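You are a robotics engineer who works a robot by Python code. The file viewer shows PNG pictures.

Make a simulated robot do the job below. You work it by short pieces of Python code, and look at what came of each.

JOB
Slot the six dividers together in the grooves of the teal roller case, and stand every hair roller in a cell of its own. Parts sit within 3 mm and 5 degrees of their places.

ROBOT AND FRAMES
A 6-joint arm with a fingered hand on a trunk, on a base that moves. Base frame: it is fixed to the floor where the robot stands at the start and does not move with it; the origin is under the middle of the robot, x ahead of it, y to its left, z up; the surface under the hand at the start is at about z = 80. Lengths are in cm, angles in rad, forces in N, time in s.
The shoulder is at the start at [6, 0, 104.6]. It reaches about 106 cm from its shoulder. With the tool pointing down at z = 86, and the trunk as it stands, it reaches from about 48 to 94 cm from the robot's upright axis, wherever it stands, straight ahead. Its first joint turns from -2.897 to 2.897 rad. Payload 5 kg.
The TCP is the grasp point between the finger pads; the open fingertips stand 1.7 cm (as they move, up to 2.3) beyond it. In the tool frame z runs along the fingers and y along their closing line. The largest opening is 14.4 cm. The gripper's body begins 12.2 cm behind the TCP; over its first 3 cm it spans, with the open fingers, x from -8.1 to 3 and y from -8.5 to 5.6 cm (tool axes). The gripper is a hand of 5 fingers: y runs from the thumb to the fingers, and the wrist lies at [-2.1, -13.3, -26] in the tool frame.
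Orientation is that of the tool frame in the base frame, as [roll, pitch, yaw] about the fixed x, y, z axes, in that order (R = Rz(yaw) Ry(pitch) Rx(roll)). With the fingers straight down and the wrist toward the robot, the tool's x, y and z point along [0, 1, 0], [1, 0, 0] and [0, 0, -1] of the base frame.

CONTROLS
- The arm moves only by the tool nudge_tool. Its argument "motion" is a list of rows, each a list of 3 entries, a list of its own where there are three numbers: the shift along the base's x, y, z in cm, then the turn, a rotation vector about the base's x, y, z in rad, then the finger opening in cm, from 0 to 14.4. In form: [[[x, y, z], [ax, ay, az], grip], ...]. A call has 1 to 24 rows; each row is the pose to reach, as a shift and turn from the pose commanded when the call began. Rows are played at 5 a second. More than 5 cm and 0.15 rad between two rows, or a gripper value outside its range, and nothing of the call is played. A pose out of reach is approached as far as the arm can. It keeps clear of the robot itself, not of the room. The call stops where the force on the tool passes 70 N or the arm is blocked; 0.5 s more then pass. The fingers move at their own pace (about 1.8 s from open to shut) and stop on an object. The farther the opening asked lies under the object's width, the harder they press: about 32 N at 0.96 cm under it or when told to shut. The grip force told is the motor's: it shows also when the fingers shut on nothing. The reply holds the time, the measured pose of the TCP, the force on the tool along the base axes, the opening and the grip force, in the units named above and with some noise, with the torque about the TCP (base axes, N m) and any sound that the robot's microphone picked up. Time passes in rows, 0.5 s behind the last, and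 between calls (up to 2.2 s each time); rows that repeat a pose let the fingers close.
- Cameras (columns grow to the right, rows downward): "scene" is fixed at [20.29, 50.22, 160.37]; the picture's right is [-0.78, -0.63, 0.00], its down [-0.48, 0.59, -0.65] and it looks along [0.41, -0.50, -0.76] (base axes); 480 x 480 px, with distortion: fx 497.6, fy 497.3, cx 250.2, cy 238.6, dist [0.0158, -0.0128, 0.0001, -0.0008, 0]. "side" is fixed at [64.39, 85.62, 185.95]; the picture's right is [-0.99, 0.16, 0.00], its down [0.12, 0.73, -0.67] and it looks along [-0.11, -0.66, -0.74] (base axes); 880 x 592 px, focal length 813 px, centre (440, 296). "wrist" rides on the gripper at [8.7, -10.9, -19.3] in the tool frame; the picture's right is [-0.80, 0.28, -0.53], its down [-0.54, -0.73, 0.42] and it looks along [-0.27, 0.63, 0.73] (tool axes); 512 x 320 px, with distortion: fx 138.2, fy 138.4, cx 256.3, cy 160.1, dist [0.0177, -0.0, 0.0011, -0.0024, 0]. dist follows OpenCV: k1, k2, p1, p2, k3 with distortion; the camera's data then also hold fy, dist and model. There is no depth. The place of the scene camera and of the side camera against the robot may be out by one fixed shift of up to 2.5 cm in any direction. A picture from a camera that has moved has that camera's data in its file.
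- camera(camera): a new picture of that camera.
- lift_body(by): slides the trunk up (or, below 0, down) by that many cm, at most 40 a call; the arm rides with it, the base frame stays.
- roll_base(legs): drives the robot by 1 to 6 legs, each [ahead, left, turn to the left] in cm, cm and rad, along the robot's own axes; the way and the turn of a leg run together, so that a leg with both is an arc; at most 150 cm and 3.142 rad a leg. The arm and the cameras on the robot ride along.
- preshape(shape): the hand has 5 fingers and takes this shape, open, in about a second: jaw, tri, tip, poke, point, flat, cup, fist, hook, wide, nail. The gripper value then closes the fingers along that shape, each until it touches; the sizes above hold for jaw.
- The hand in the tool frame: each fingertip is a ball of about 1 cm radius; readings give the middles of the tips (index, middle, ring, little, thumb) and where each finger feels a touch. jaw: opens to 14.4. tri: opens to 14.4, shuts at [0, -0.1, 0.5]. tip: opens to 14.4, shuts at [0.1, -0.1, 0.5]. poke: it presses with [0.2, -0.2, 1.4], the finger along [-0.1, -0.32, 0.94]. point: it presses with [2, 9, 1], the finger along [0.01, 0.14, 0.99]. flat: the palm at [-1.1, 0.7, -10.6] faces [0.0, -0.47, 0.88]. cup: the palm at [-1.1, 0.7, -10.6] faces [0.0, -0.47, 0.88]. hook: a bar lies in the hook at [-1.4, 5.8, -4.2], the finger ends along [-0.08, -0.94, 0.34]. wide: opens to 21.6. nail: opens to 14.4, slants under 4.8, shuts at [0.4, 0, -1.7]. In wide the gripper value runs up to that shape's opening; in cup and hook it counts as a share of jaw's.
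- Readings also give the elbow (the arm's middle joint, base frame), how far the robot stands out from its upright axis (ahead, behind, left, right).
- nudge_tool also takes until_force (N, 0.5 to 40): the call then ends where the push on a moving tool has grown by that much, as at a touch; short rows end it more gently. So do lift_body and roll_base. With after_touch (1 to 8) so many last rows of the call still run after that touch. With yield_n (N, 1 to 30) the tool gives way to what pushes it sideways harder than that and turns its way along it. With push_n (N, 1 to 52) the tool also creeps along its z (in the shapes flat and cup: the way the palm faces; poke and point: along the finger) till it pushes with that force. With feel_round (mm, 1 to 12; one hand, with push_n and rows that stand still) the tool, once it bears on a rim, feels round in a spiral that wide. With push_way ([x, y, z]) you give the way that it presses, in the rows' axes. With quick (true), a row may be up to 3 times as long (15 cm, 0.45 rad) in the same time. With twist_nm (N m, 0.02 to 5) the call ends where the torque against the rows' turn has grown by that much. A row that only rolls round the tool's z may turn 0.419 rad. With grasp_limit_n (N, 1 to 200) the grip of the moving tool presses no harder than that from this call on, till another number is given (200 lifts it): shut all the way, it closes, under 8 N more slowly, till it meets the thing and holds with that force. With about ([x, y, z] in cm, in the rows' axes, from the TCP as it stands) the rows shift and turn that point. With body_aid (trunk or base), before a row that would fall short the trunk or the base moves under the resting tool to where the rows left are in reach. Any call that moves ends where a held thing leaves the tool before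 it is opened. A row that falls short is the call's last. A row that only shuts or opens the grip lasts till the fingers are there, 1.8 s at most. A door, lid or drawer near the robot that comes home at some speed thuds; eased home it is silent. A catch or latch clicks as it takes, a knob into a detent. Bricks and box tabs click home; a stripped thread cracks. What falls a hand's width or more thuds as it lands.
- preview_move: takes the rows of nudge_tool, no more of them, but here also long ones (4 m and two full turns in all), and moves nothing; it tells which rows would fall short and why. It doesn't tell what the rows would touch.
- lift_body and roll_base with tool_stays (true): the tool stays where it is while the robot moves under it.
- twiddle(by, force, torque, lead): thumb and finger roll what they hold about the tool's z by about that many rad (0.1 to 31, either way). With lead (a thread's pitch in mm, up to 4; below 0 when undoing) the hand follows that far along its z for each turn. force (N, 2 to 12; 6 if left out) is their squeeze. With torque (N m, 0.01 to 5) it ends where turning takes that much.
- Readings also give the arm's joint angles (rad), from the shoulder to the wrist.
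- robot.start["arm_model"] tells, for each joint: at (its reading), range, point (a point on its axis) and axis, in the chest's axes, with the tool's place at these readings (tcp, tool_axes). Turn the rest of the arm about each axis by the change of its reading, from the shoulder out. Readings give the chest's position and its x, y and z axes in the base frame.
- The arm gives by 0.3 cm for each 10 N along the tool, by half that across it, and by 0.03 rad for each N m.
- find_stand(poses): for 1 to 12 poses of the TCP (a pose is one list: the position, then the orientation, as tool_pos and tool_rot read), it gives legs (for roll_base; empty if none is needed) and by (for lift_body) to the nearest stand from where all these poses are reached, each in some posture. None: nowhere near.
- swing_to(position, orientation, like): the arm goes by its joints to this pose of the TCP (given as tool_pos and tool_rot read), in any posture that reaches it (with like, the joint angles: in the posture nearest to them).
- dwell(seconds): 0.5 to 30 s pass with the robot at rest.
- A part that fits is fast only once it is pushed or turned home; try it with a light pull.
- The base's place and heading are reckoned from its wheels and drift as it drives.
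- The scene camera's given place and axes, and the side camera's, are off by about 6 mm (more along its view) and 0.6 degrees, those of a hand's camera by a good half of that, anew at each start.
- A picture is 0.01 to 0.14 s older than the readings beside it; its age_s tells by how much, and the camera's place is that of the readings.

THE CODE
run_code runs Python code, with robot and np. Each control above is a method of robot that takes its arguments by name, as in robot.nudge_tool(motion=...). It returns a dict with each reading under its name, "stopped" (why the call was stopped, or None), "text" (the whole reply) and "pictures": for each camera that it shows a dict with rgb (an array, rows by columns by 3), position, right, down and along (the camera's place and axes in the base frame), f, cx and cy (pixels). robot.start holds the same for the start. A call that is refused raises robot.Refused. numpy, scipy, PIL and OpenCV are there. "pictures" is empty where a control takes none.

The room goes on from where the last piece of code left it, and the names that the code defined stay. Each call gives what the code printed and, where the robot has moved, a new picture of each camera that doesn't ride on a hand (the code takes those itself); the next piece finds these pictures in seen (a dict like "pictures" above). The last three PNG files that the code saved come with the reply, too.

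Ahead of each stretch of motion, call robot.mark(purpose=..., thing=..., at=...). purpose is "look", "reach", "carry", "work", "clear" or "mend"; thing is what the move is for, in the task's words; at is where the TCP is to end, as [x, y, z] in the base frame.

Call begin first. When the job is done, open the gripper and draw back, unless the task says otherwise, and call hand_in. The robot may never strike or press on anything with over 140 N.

Request:
begin()

```text
The code runs in /workdir/runs/start0.
time_s: 0.0
tool_pos: [45.76, -24.06, 114.31]
tool_rot: [3.141, 0.0, 1.57]
ft_force: [-0.6, 0.0, 0.4]
wrist_torque: [0.01, -0.03, 0.01]
opening: 14.38
grip_force: 0.0
shape: jaw
fingertips: [[0.94, 8.22, 0.52], [-1.65, 8.22, 0.63], [-3.91, 8.4, 0.04], [-6.14, 7.95, -2.62], [-0.04, -8.28, 0.34]]
joint angles: [0.782, -0.222, 0.0, 1.878, 0.166, 1.237, -1.281]
elbow: [3.44, 2.94, 139.82]
trunk travel left (down, up): [-45.5, 13.5]
robot x, y, heading: [-0.1, -0.05, -0.001]
stands out: [56.6, 31.9, 31.9, 33.0]
chest position: [0.11, -0.03, 104.65]
chest axes: [[1.0, 0.0, -0.0003], [0.0, 1.0, 0.0001], [0.0003, -0.0001, 1.0]]
at 0 s; pictures: scene, side
```

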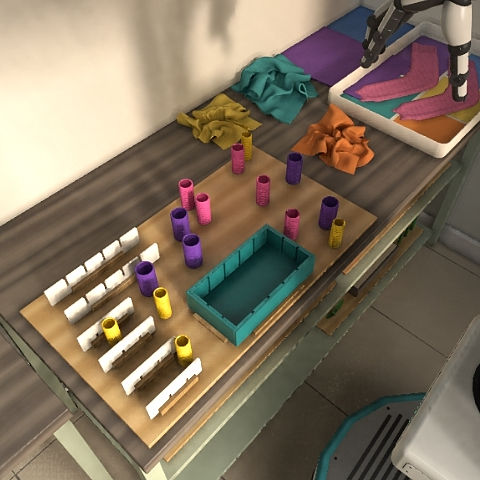

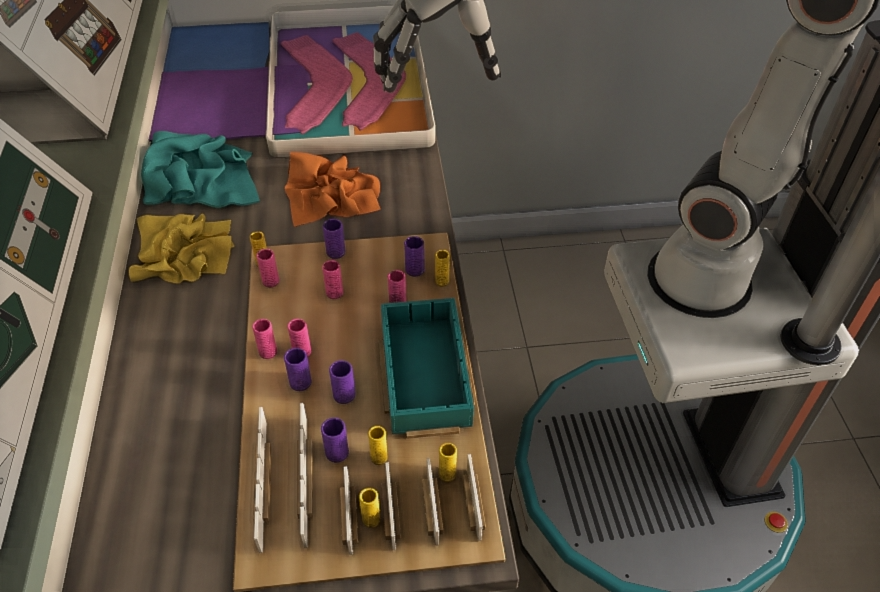

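```python
import numpy as np, cv2
from PIL import Image
S=robot.start
print(S.keys())
print(S['text'])
for k,p in S['pictures'].items():
    print(k,{a:(b if a!='rgb' else b.shape) for a,b in p.items()})
print(S['arm_model'])
def crop(rgb,x0,y0,x1,y1,s,name):
    im=Image.fromarray(rgb[y0:y1,x0:x1]).resize(((x1-x0)*s,(y1-y0)*s),Image.BICUBIC); im.save(name)
crop(S['pictures']['side']['rgb'],220,380,520,592,4,'a.png')
crop(S['pictures']['side']['rgb'],220,210,520,450,4,'b.png')
crop(S['pictures']['scene']['rgb'],20,200,260,450,5,'c.png')
```

```text
dict_keys(['stopped', 'text', 'time_s', 'tool_pos', 'tool_rot', 'ft_force', 'wrist_torque', 'opening', 'grip_force', 'shape', 'fingertips', 'joint angles', 'elbow', 'trunk travel left (down, up)', 'robot x, y, heading', 'stands out', 'chest position', 'chest axes', 'pictures', 'arm_model'])
time_s: 0.0
tool_pos: [45.76, -24.06, 114.31]
tool_rot: [3.141, 0.0, 1.57]
ft_force: [-0.6, 0.0, 0.4]
wrist_torque: [0.01, -0.03, 0.01]
opening: 14.38
grip_force: 0.0
shape: jaw
fingertips: [[0.94, 8.22, 0.52], [-1.65, 8.22, 0.63], [-3.91, 8.4, 0.04], [-6.14, 7.95, -2.62], [-0.04, -8.28, 0.34]]
joint angles: [0.782, -0.222, 0.0, 1.878, 0.166, 1.237, -1.281]
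elbow: [3.44, 2.94, 139.82]
trunk travel left (down, up): [-45.5, 13.5]
robot x, y, heading: [-0.1, -0.05, -0.001]
stands out: [56.6, 31.9, 31.9, 33.0]
chest position: [0.11, -0.03, 104.65]
chest axes: [[1.0, 0.0, -0.0003], [0.0, 1.0, 0.0001], [0.0003, -0.0001, 1.0]]
scene {'position': array([ 20.29,  50.22, 160.37]), 'right': array([-0.7773, -0.6292,  0.    ]), 'down': array([-0.479 ,  0.5917, -0.6484]), 'along': array([ 0.408 , -0.504 , -0.7613]), 'f': 497.6, 'cx': 250.2, 'cy': 238.6, 'fy': 497.3, 'dist': array([ 0.0158, -0.0128,  0.0001, -0.0008,  0.    ]), 'model': 'radial', 'age_s': 0.131, 'rgb': (480, 480, 3)}
wrist {'position': array([ 34.98, -15.37, 133.72]), 'right': array([ 0.284 , -0.7961,  0.5344]), 'down': array([-0.7251, -0.543 , -0.4235]), 'along': array([ 0.6274, -0.2673, -0.7314]), 'f': 138.2, 'cx': 256.3, 'cy': 160.1, 'fy': 138.4, 'dist': array([ 0.0177, -0.    ,  0.0011, -0.0024,  0.    ]), 'model': 'radial', 'age_s': 0.102, 'rgb': (320, 512, 3)}
side {'position': array([ 64.39,  85.62, 185.95]), 'right': array([-0.9872,  0.1596,  0.    ]), 'down': array([ 0.1186,  0.7338, -0.6689]), 'along': array([-0.1067, -0.6603, -0.7433]), 'f': 813.3, 'cx': 440.0, 'cy': 296.0, 'age_s': 0.131, 'rgb': (592, 880, 3)}
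{'at': [0.78121, -0.22113, 0.0, 1.8785, 0.1665, 1.23814, -1.2809], 'range': [[-2.86234, 2.86234], [-1.46608, 2.05949], [0.0, 0.0], [0.03491, 2.56563], [-2.86234, 2.86234], [-2.86234, 2.86234], [-3.00197, 3.00197]], 'point': [[5.97, 0.01, -17.14], [5.97, 0.01, 0.03], [4.31, 1.65, 10.38], [3.16, 2.79, 35.4], [12.69, -6.66, 38.16], [32.43, -26.23, 35.76], [36.64, -26.23, 30.17]], 'axis': [[0.0003, -0.0001, -1.0], [0.7041, 0.7101, 0.0001], [0.0, 0.0, 0.0], [0.7041, 0.7101, 0.0001], [0.7075, -0.7015, -0.0863], [0.9639, 0.2468, 0.0999], [0.6018, -0.0005, -0.7986]], 'slides': [False, False, False, False, False, False, False], 'tcp': [45.76, -24.11, 9.74], 'tool_axes': [[0.0007, 1.0, -0.0001], [1.0, -0.0007, 0.0], [0.0, -0.0001, -1.0]]}
at 0 s; pictures: a.png, b.png, c.png
```

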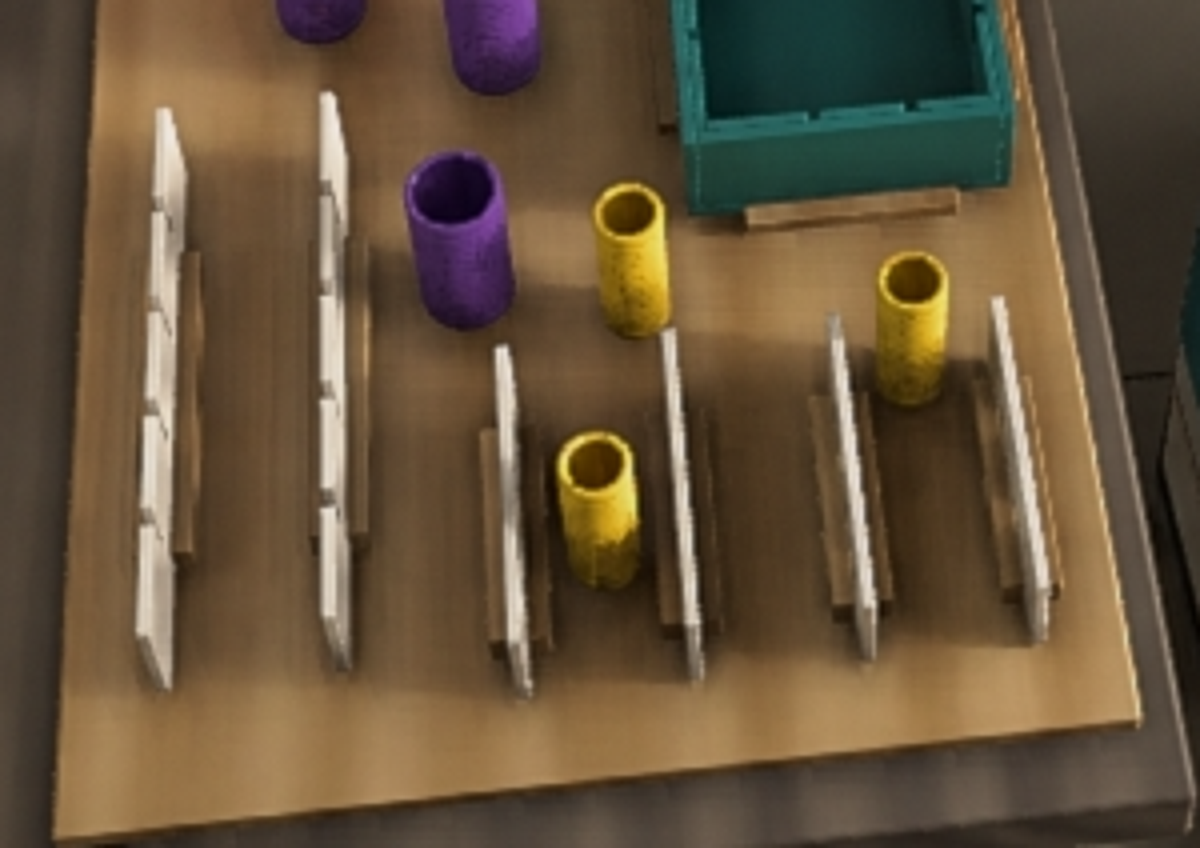

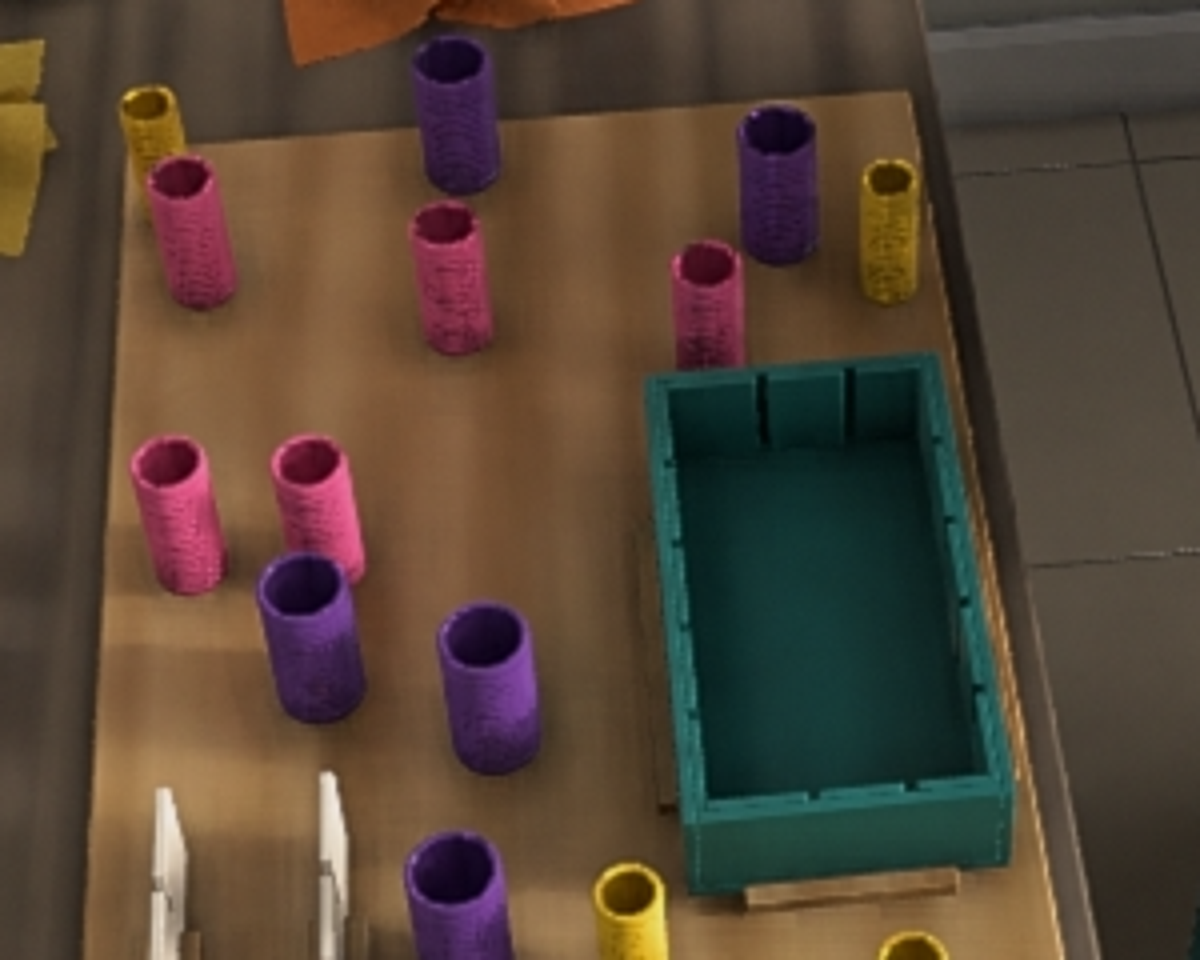

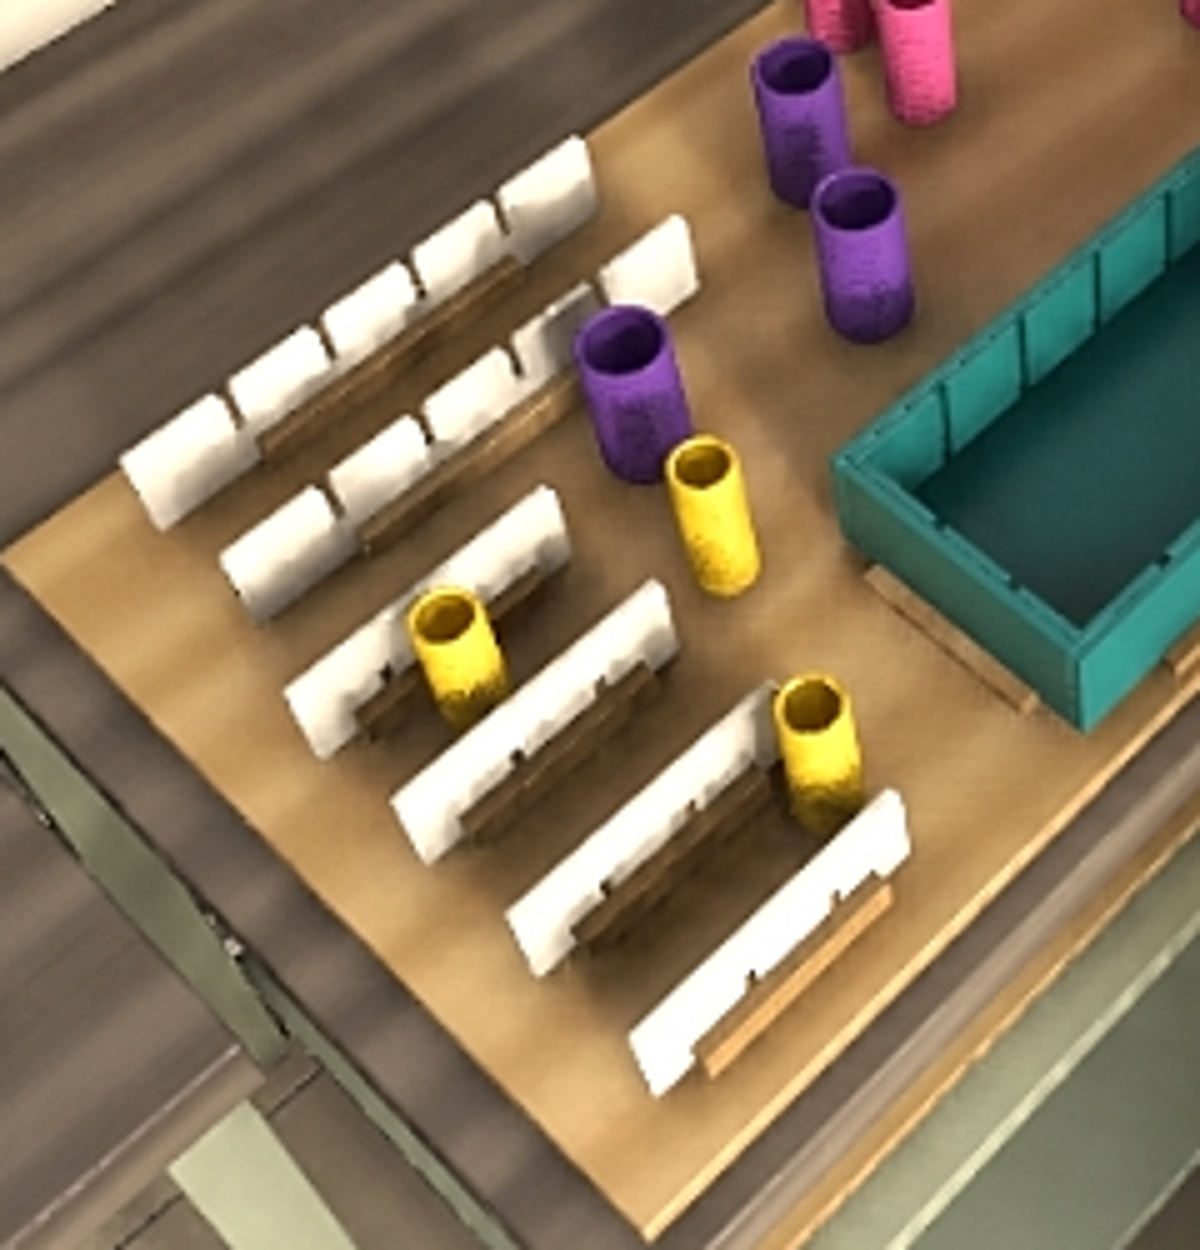

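```python
def grab(cam,n=8):
    ps=[robot.camera(camera=cam)['pictures'][cam] for i in range(n)]
    p=dict(ps[-1]); p['rgbf']=np.mean([q['rgb'].astype(np.float32) for q in ps],0); p['rgb']=np.clip(p['rgbf']+.5,0,255).astype(np.uint8)
    p['position']=np.mean([q['position'] for q in ps],0)
    return p
r=robot.camera(camera='side'); print(r['text'])
P0={c:grab(c,12) for c in ['scene','side','wrist']}
print(robot.camera(camera='side')['text'])
def crop(rgb,x0,y0,x1,y1,s,name,gam=1):
    a=rgb[y0:y1,x0:x1].astype(np.float32)/255
    a=a**gam
    a=cv2.resize(a,None,fx=s,fy=s,interpolation=cv2.INTER_CUBIC)
    Image.fromarray(np.clip(a*255,0,255).astype(np.uint8)).save(name)
crop(P0['wrist']['rgbf'],0,0,512,320,2,'a.png')
crop(P0['side']['rgbf'],370,285,490,445,8,'b.png',0.6)
crop(P0['scene']['rgbf'],175,215,325,355,8,'c.png',0.7)
```

```text
taken
taken
at 0 s; pictures: a.png, b.png, c.png
```

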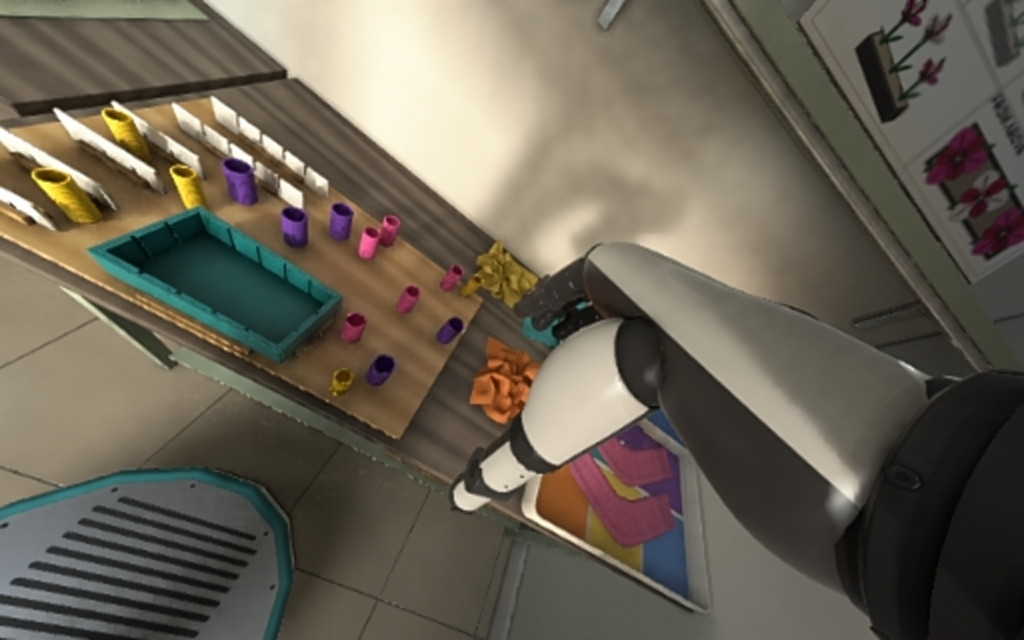

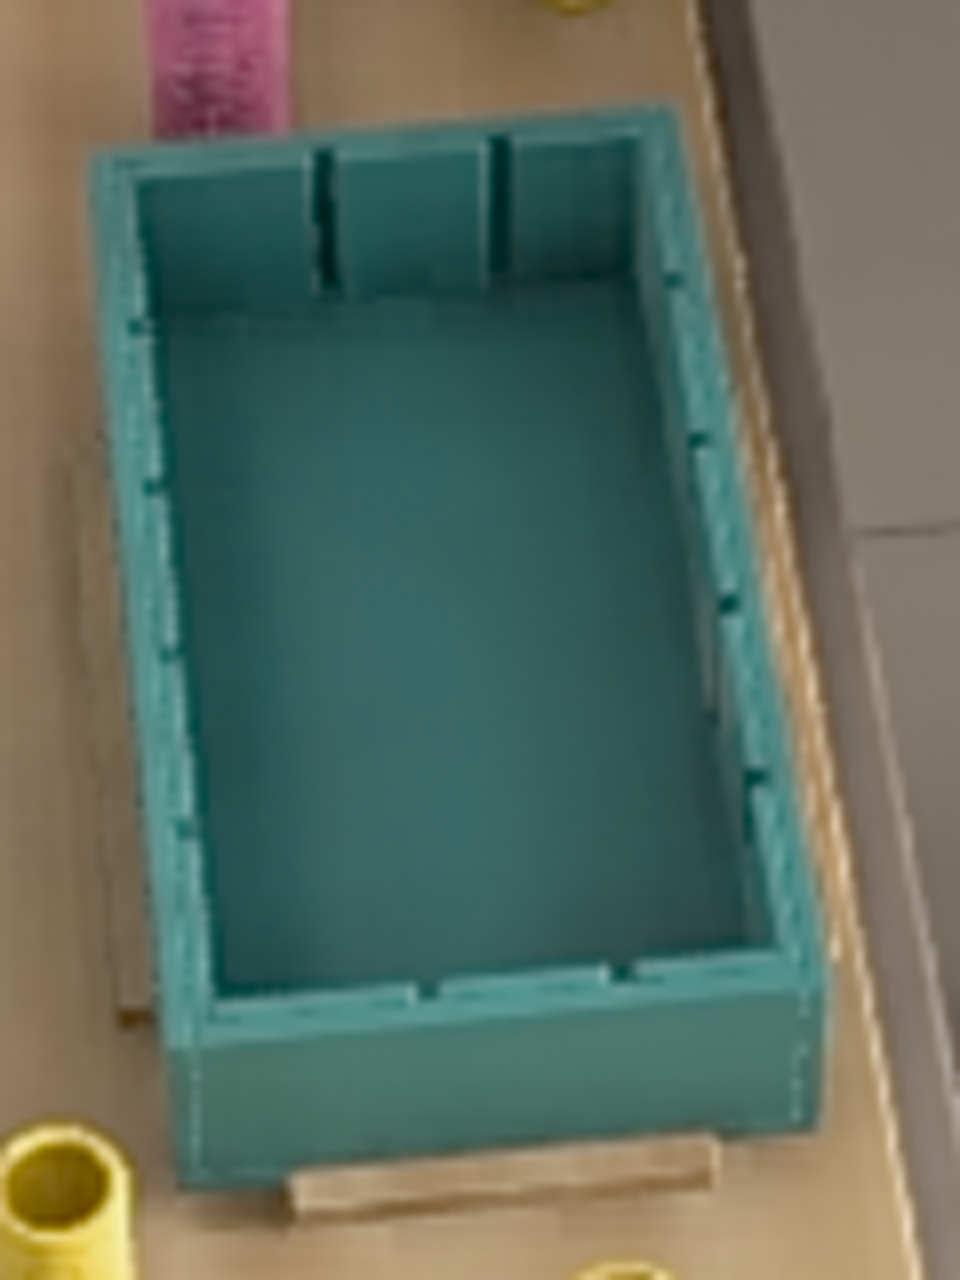

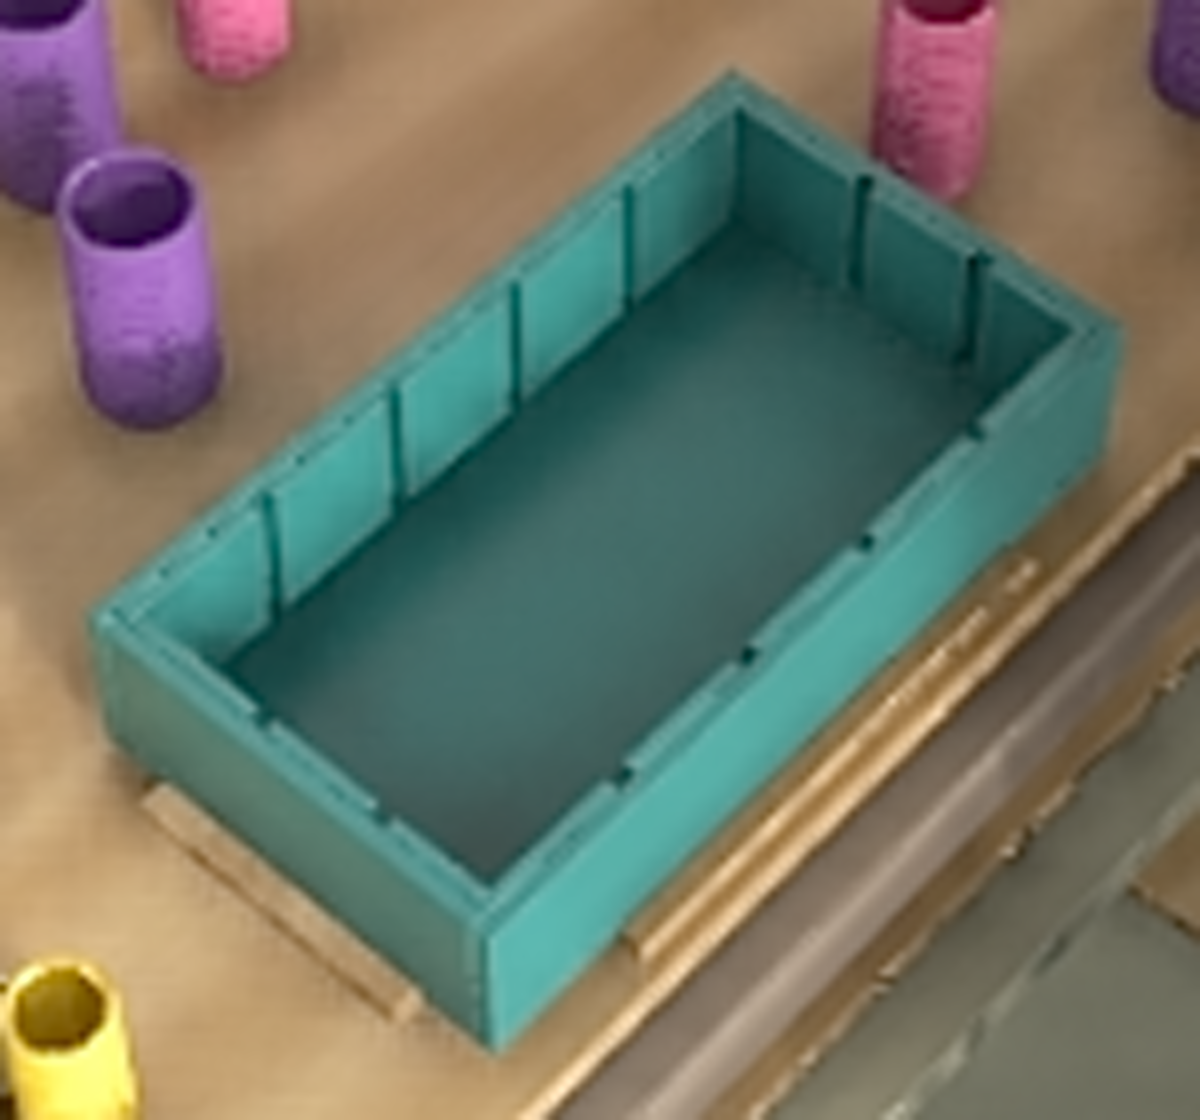

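```python
crop(P0['wrist']['rgbf'],0,40,180,200,7,'a.png',0.8)
crop(P0['side']['rgbf'],240,395,400,565,7,'b.png')
crop(P0['side']['rgbf'],360,415,520,585,7,'c.png')
```

```text
at 0 s; pictures: a.png, b.png, c.png
```

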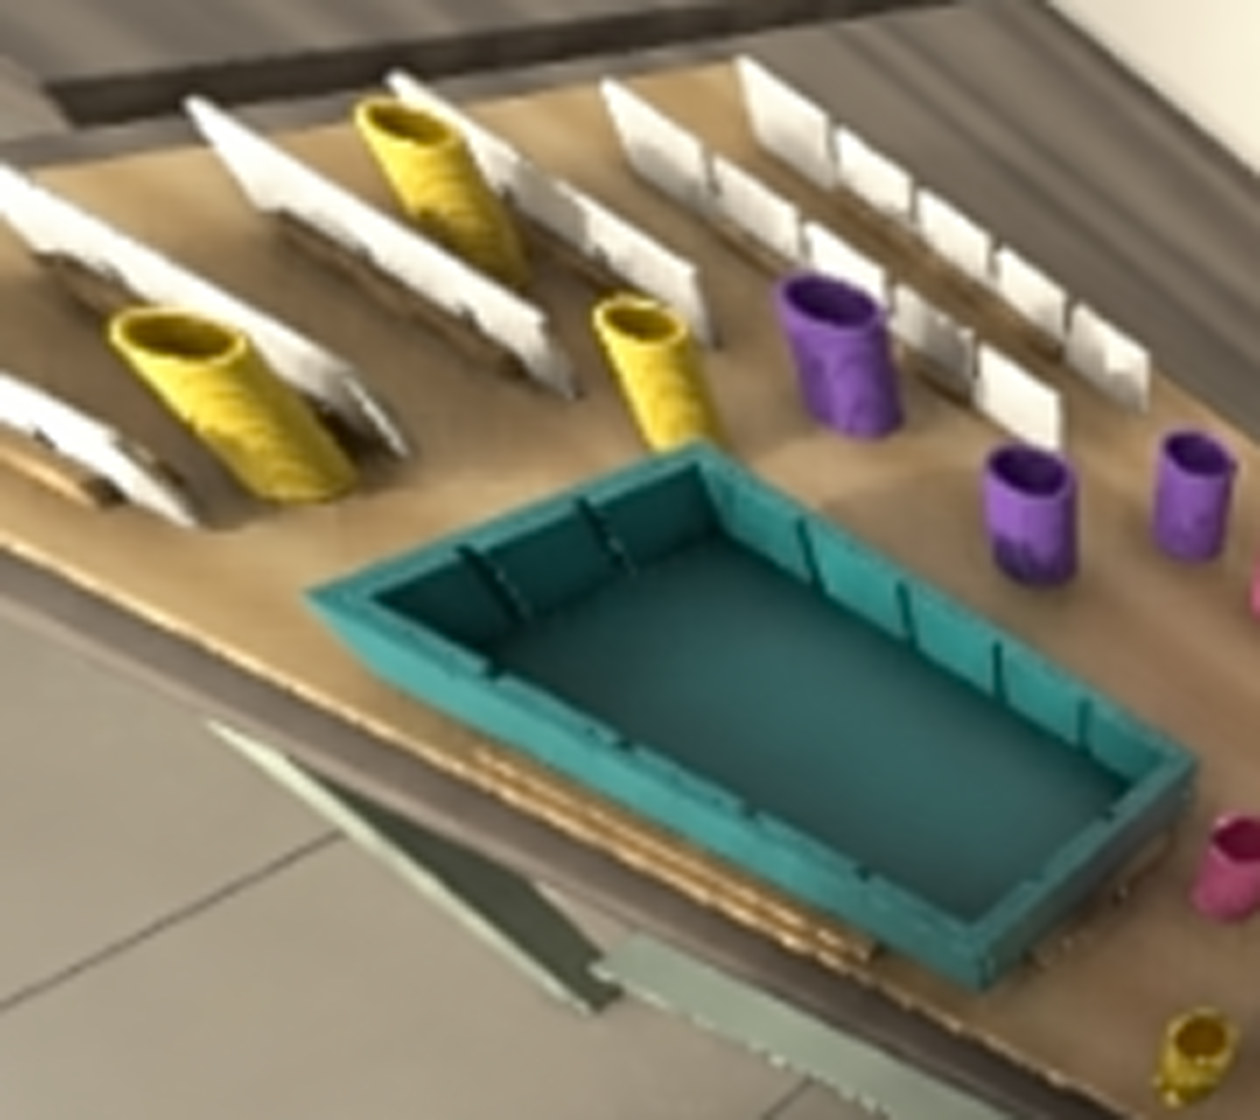

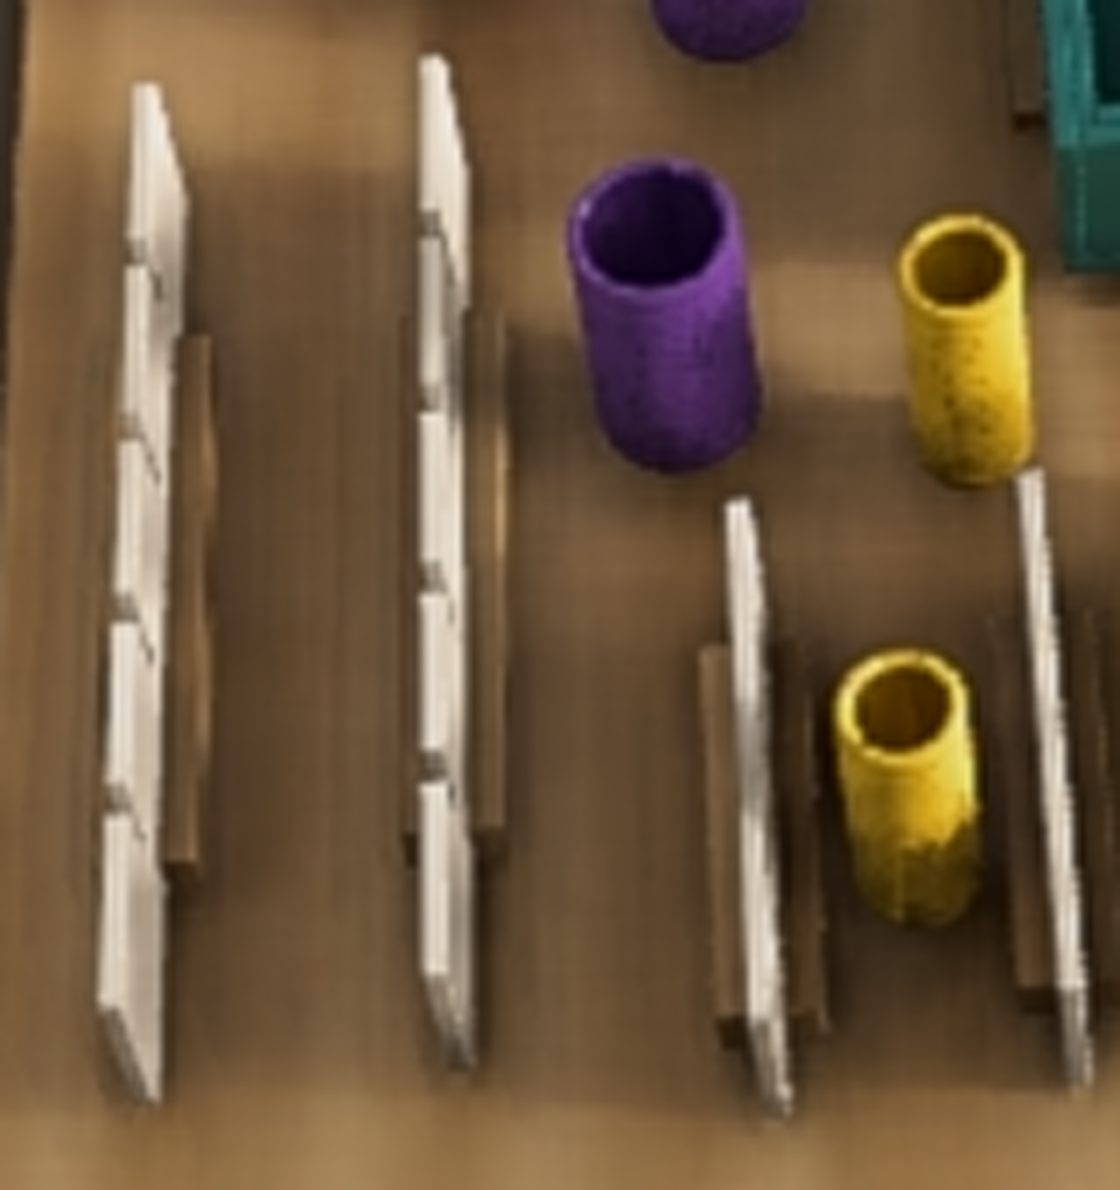

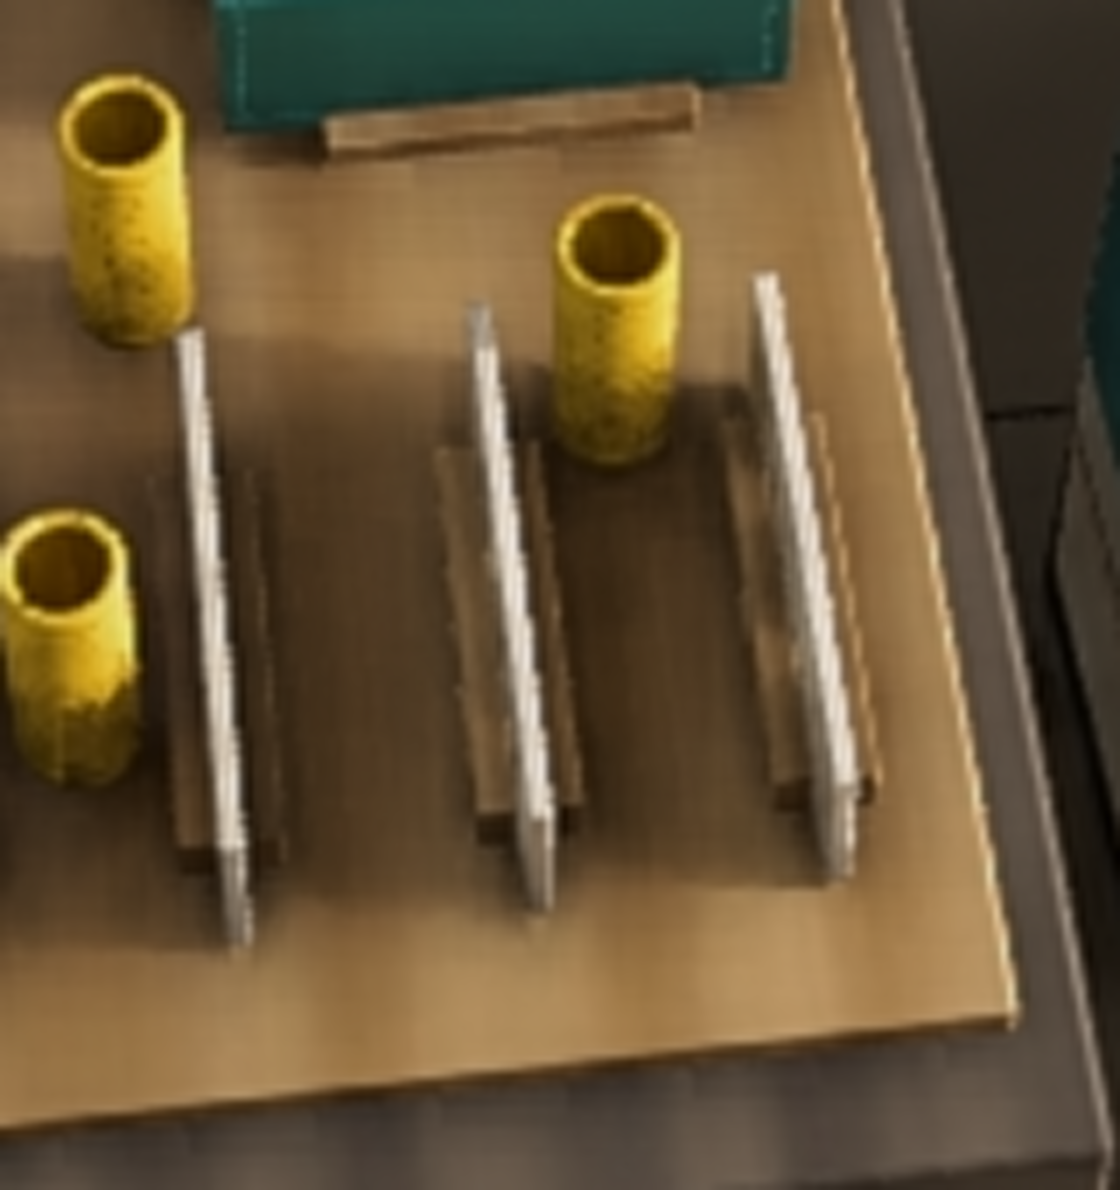

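```python
crop(P0['scene']['rgbf'],35,215,185,345,8,'a.png',1.3)
crop(P0['scene']['rgbf'],70,290,220,430,8,'b.png',1.3)
crop(P0['scene']['rgbf'],160,120,385,280,5,'c.png')
```

```text
at 0 s; pictures: a.png, b.png, c.png
```

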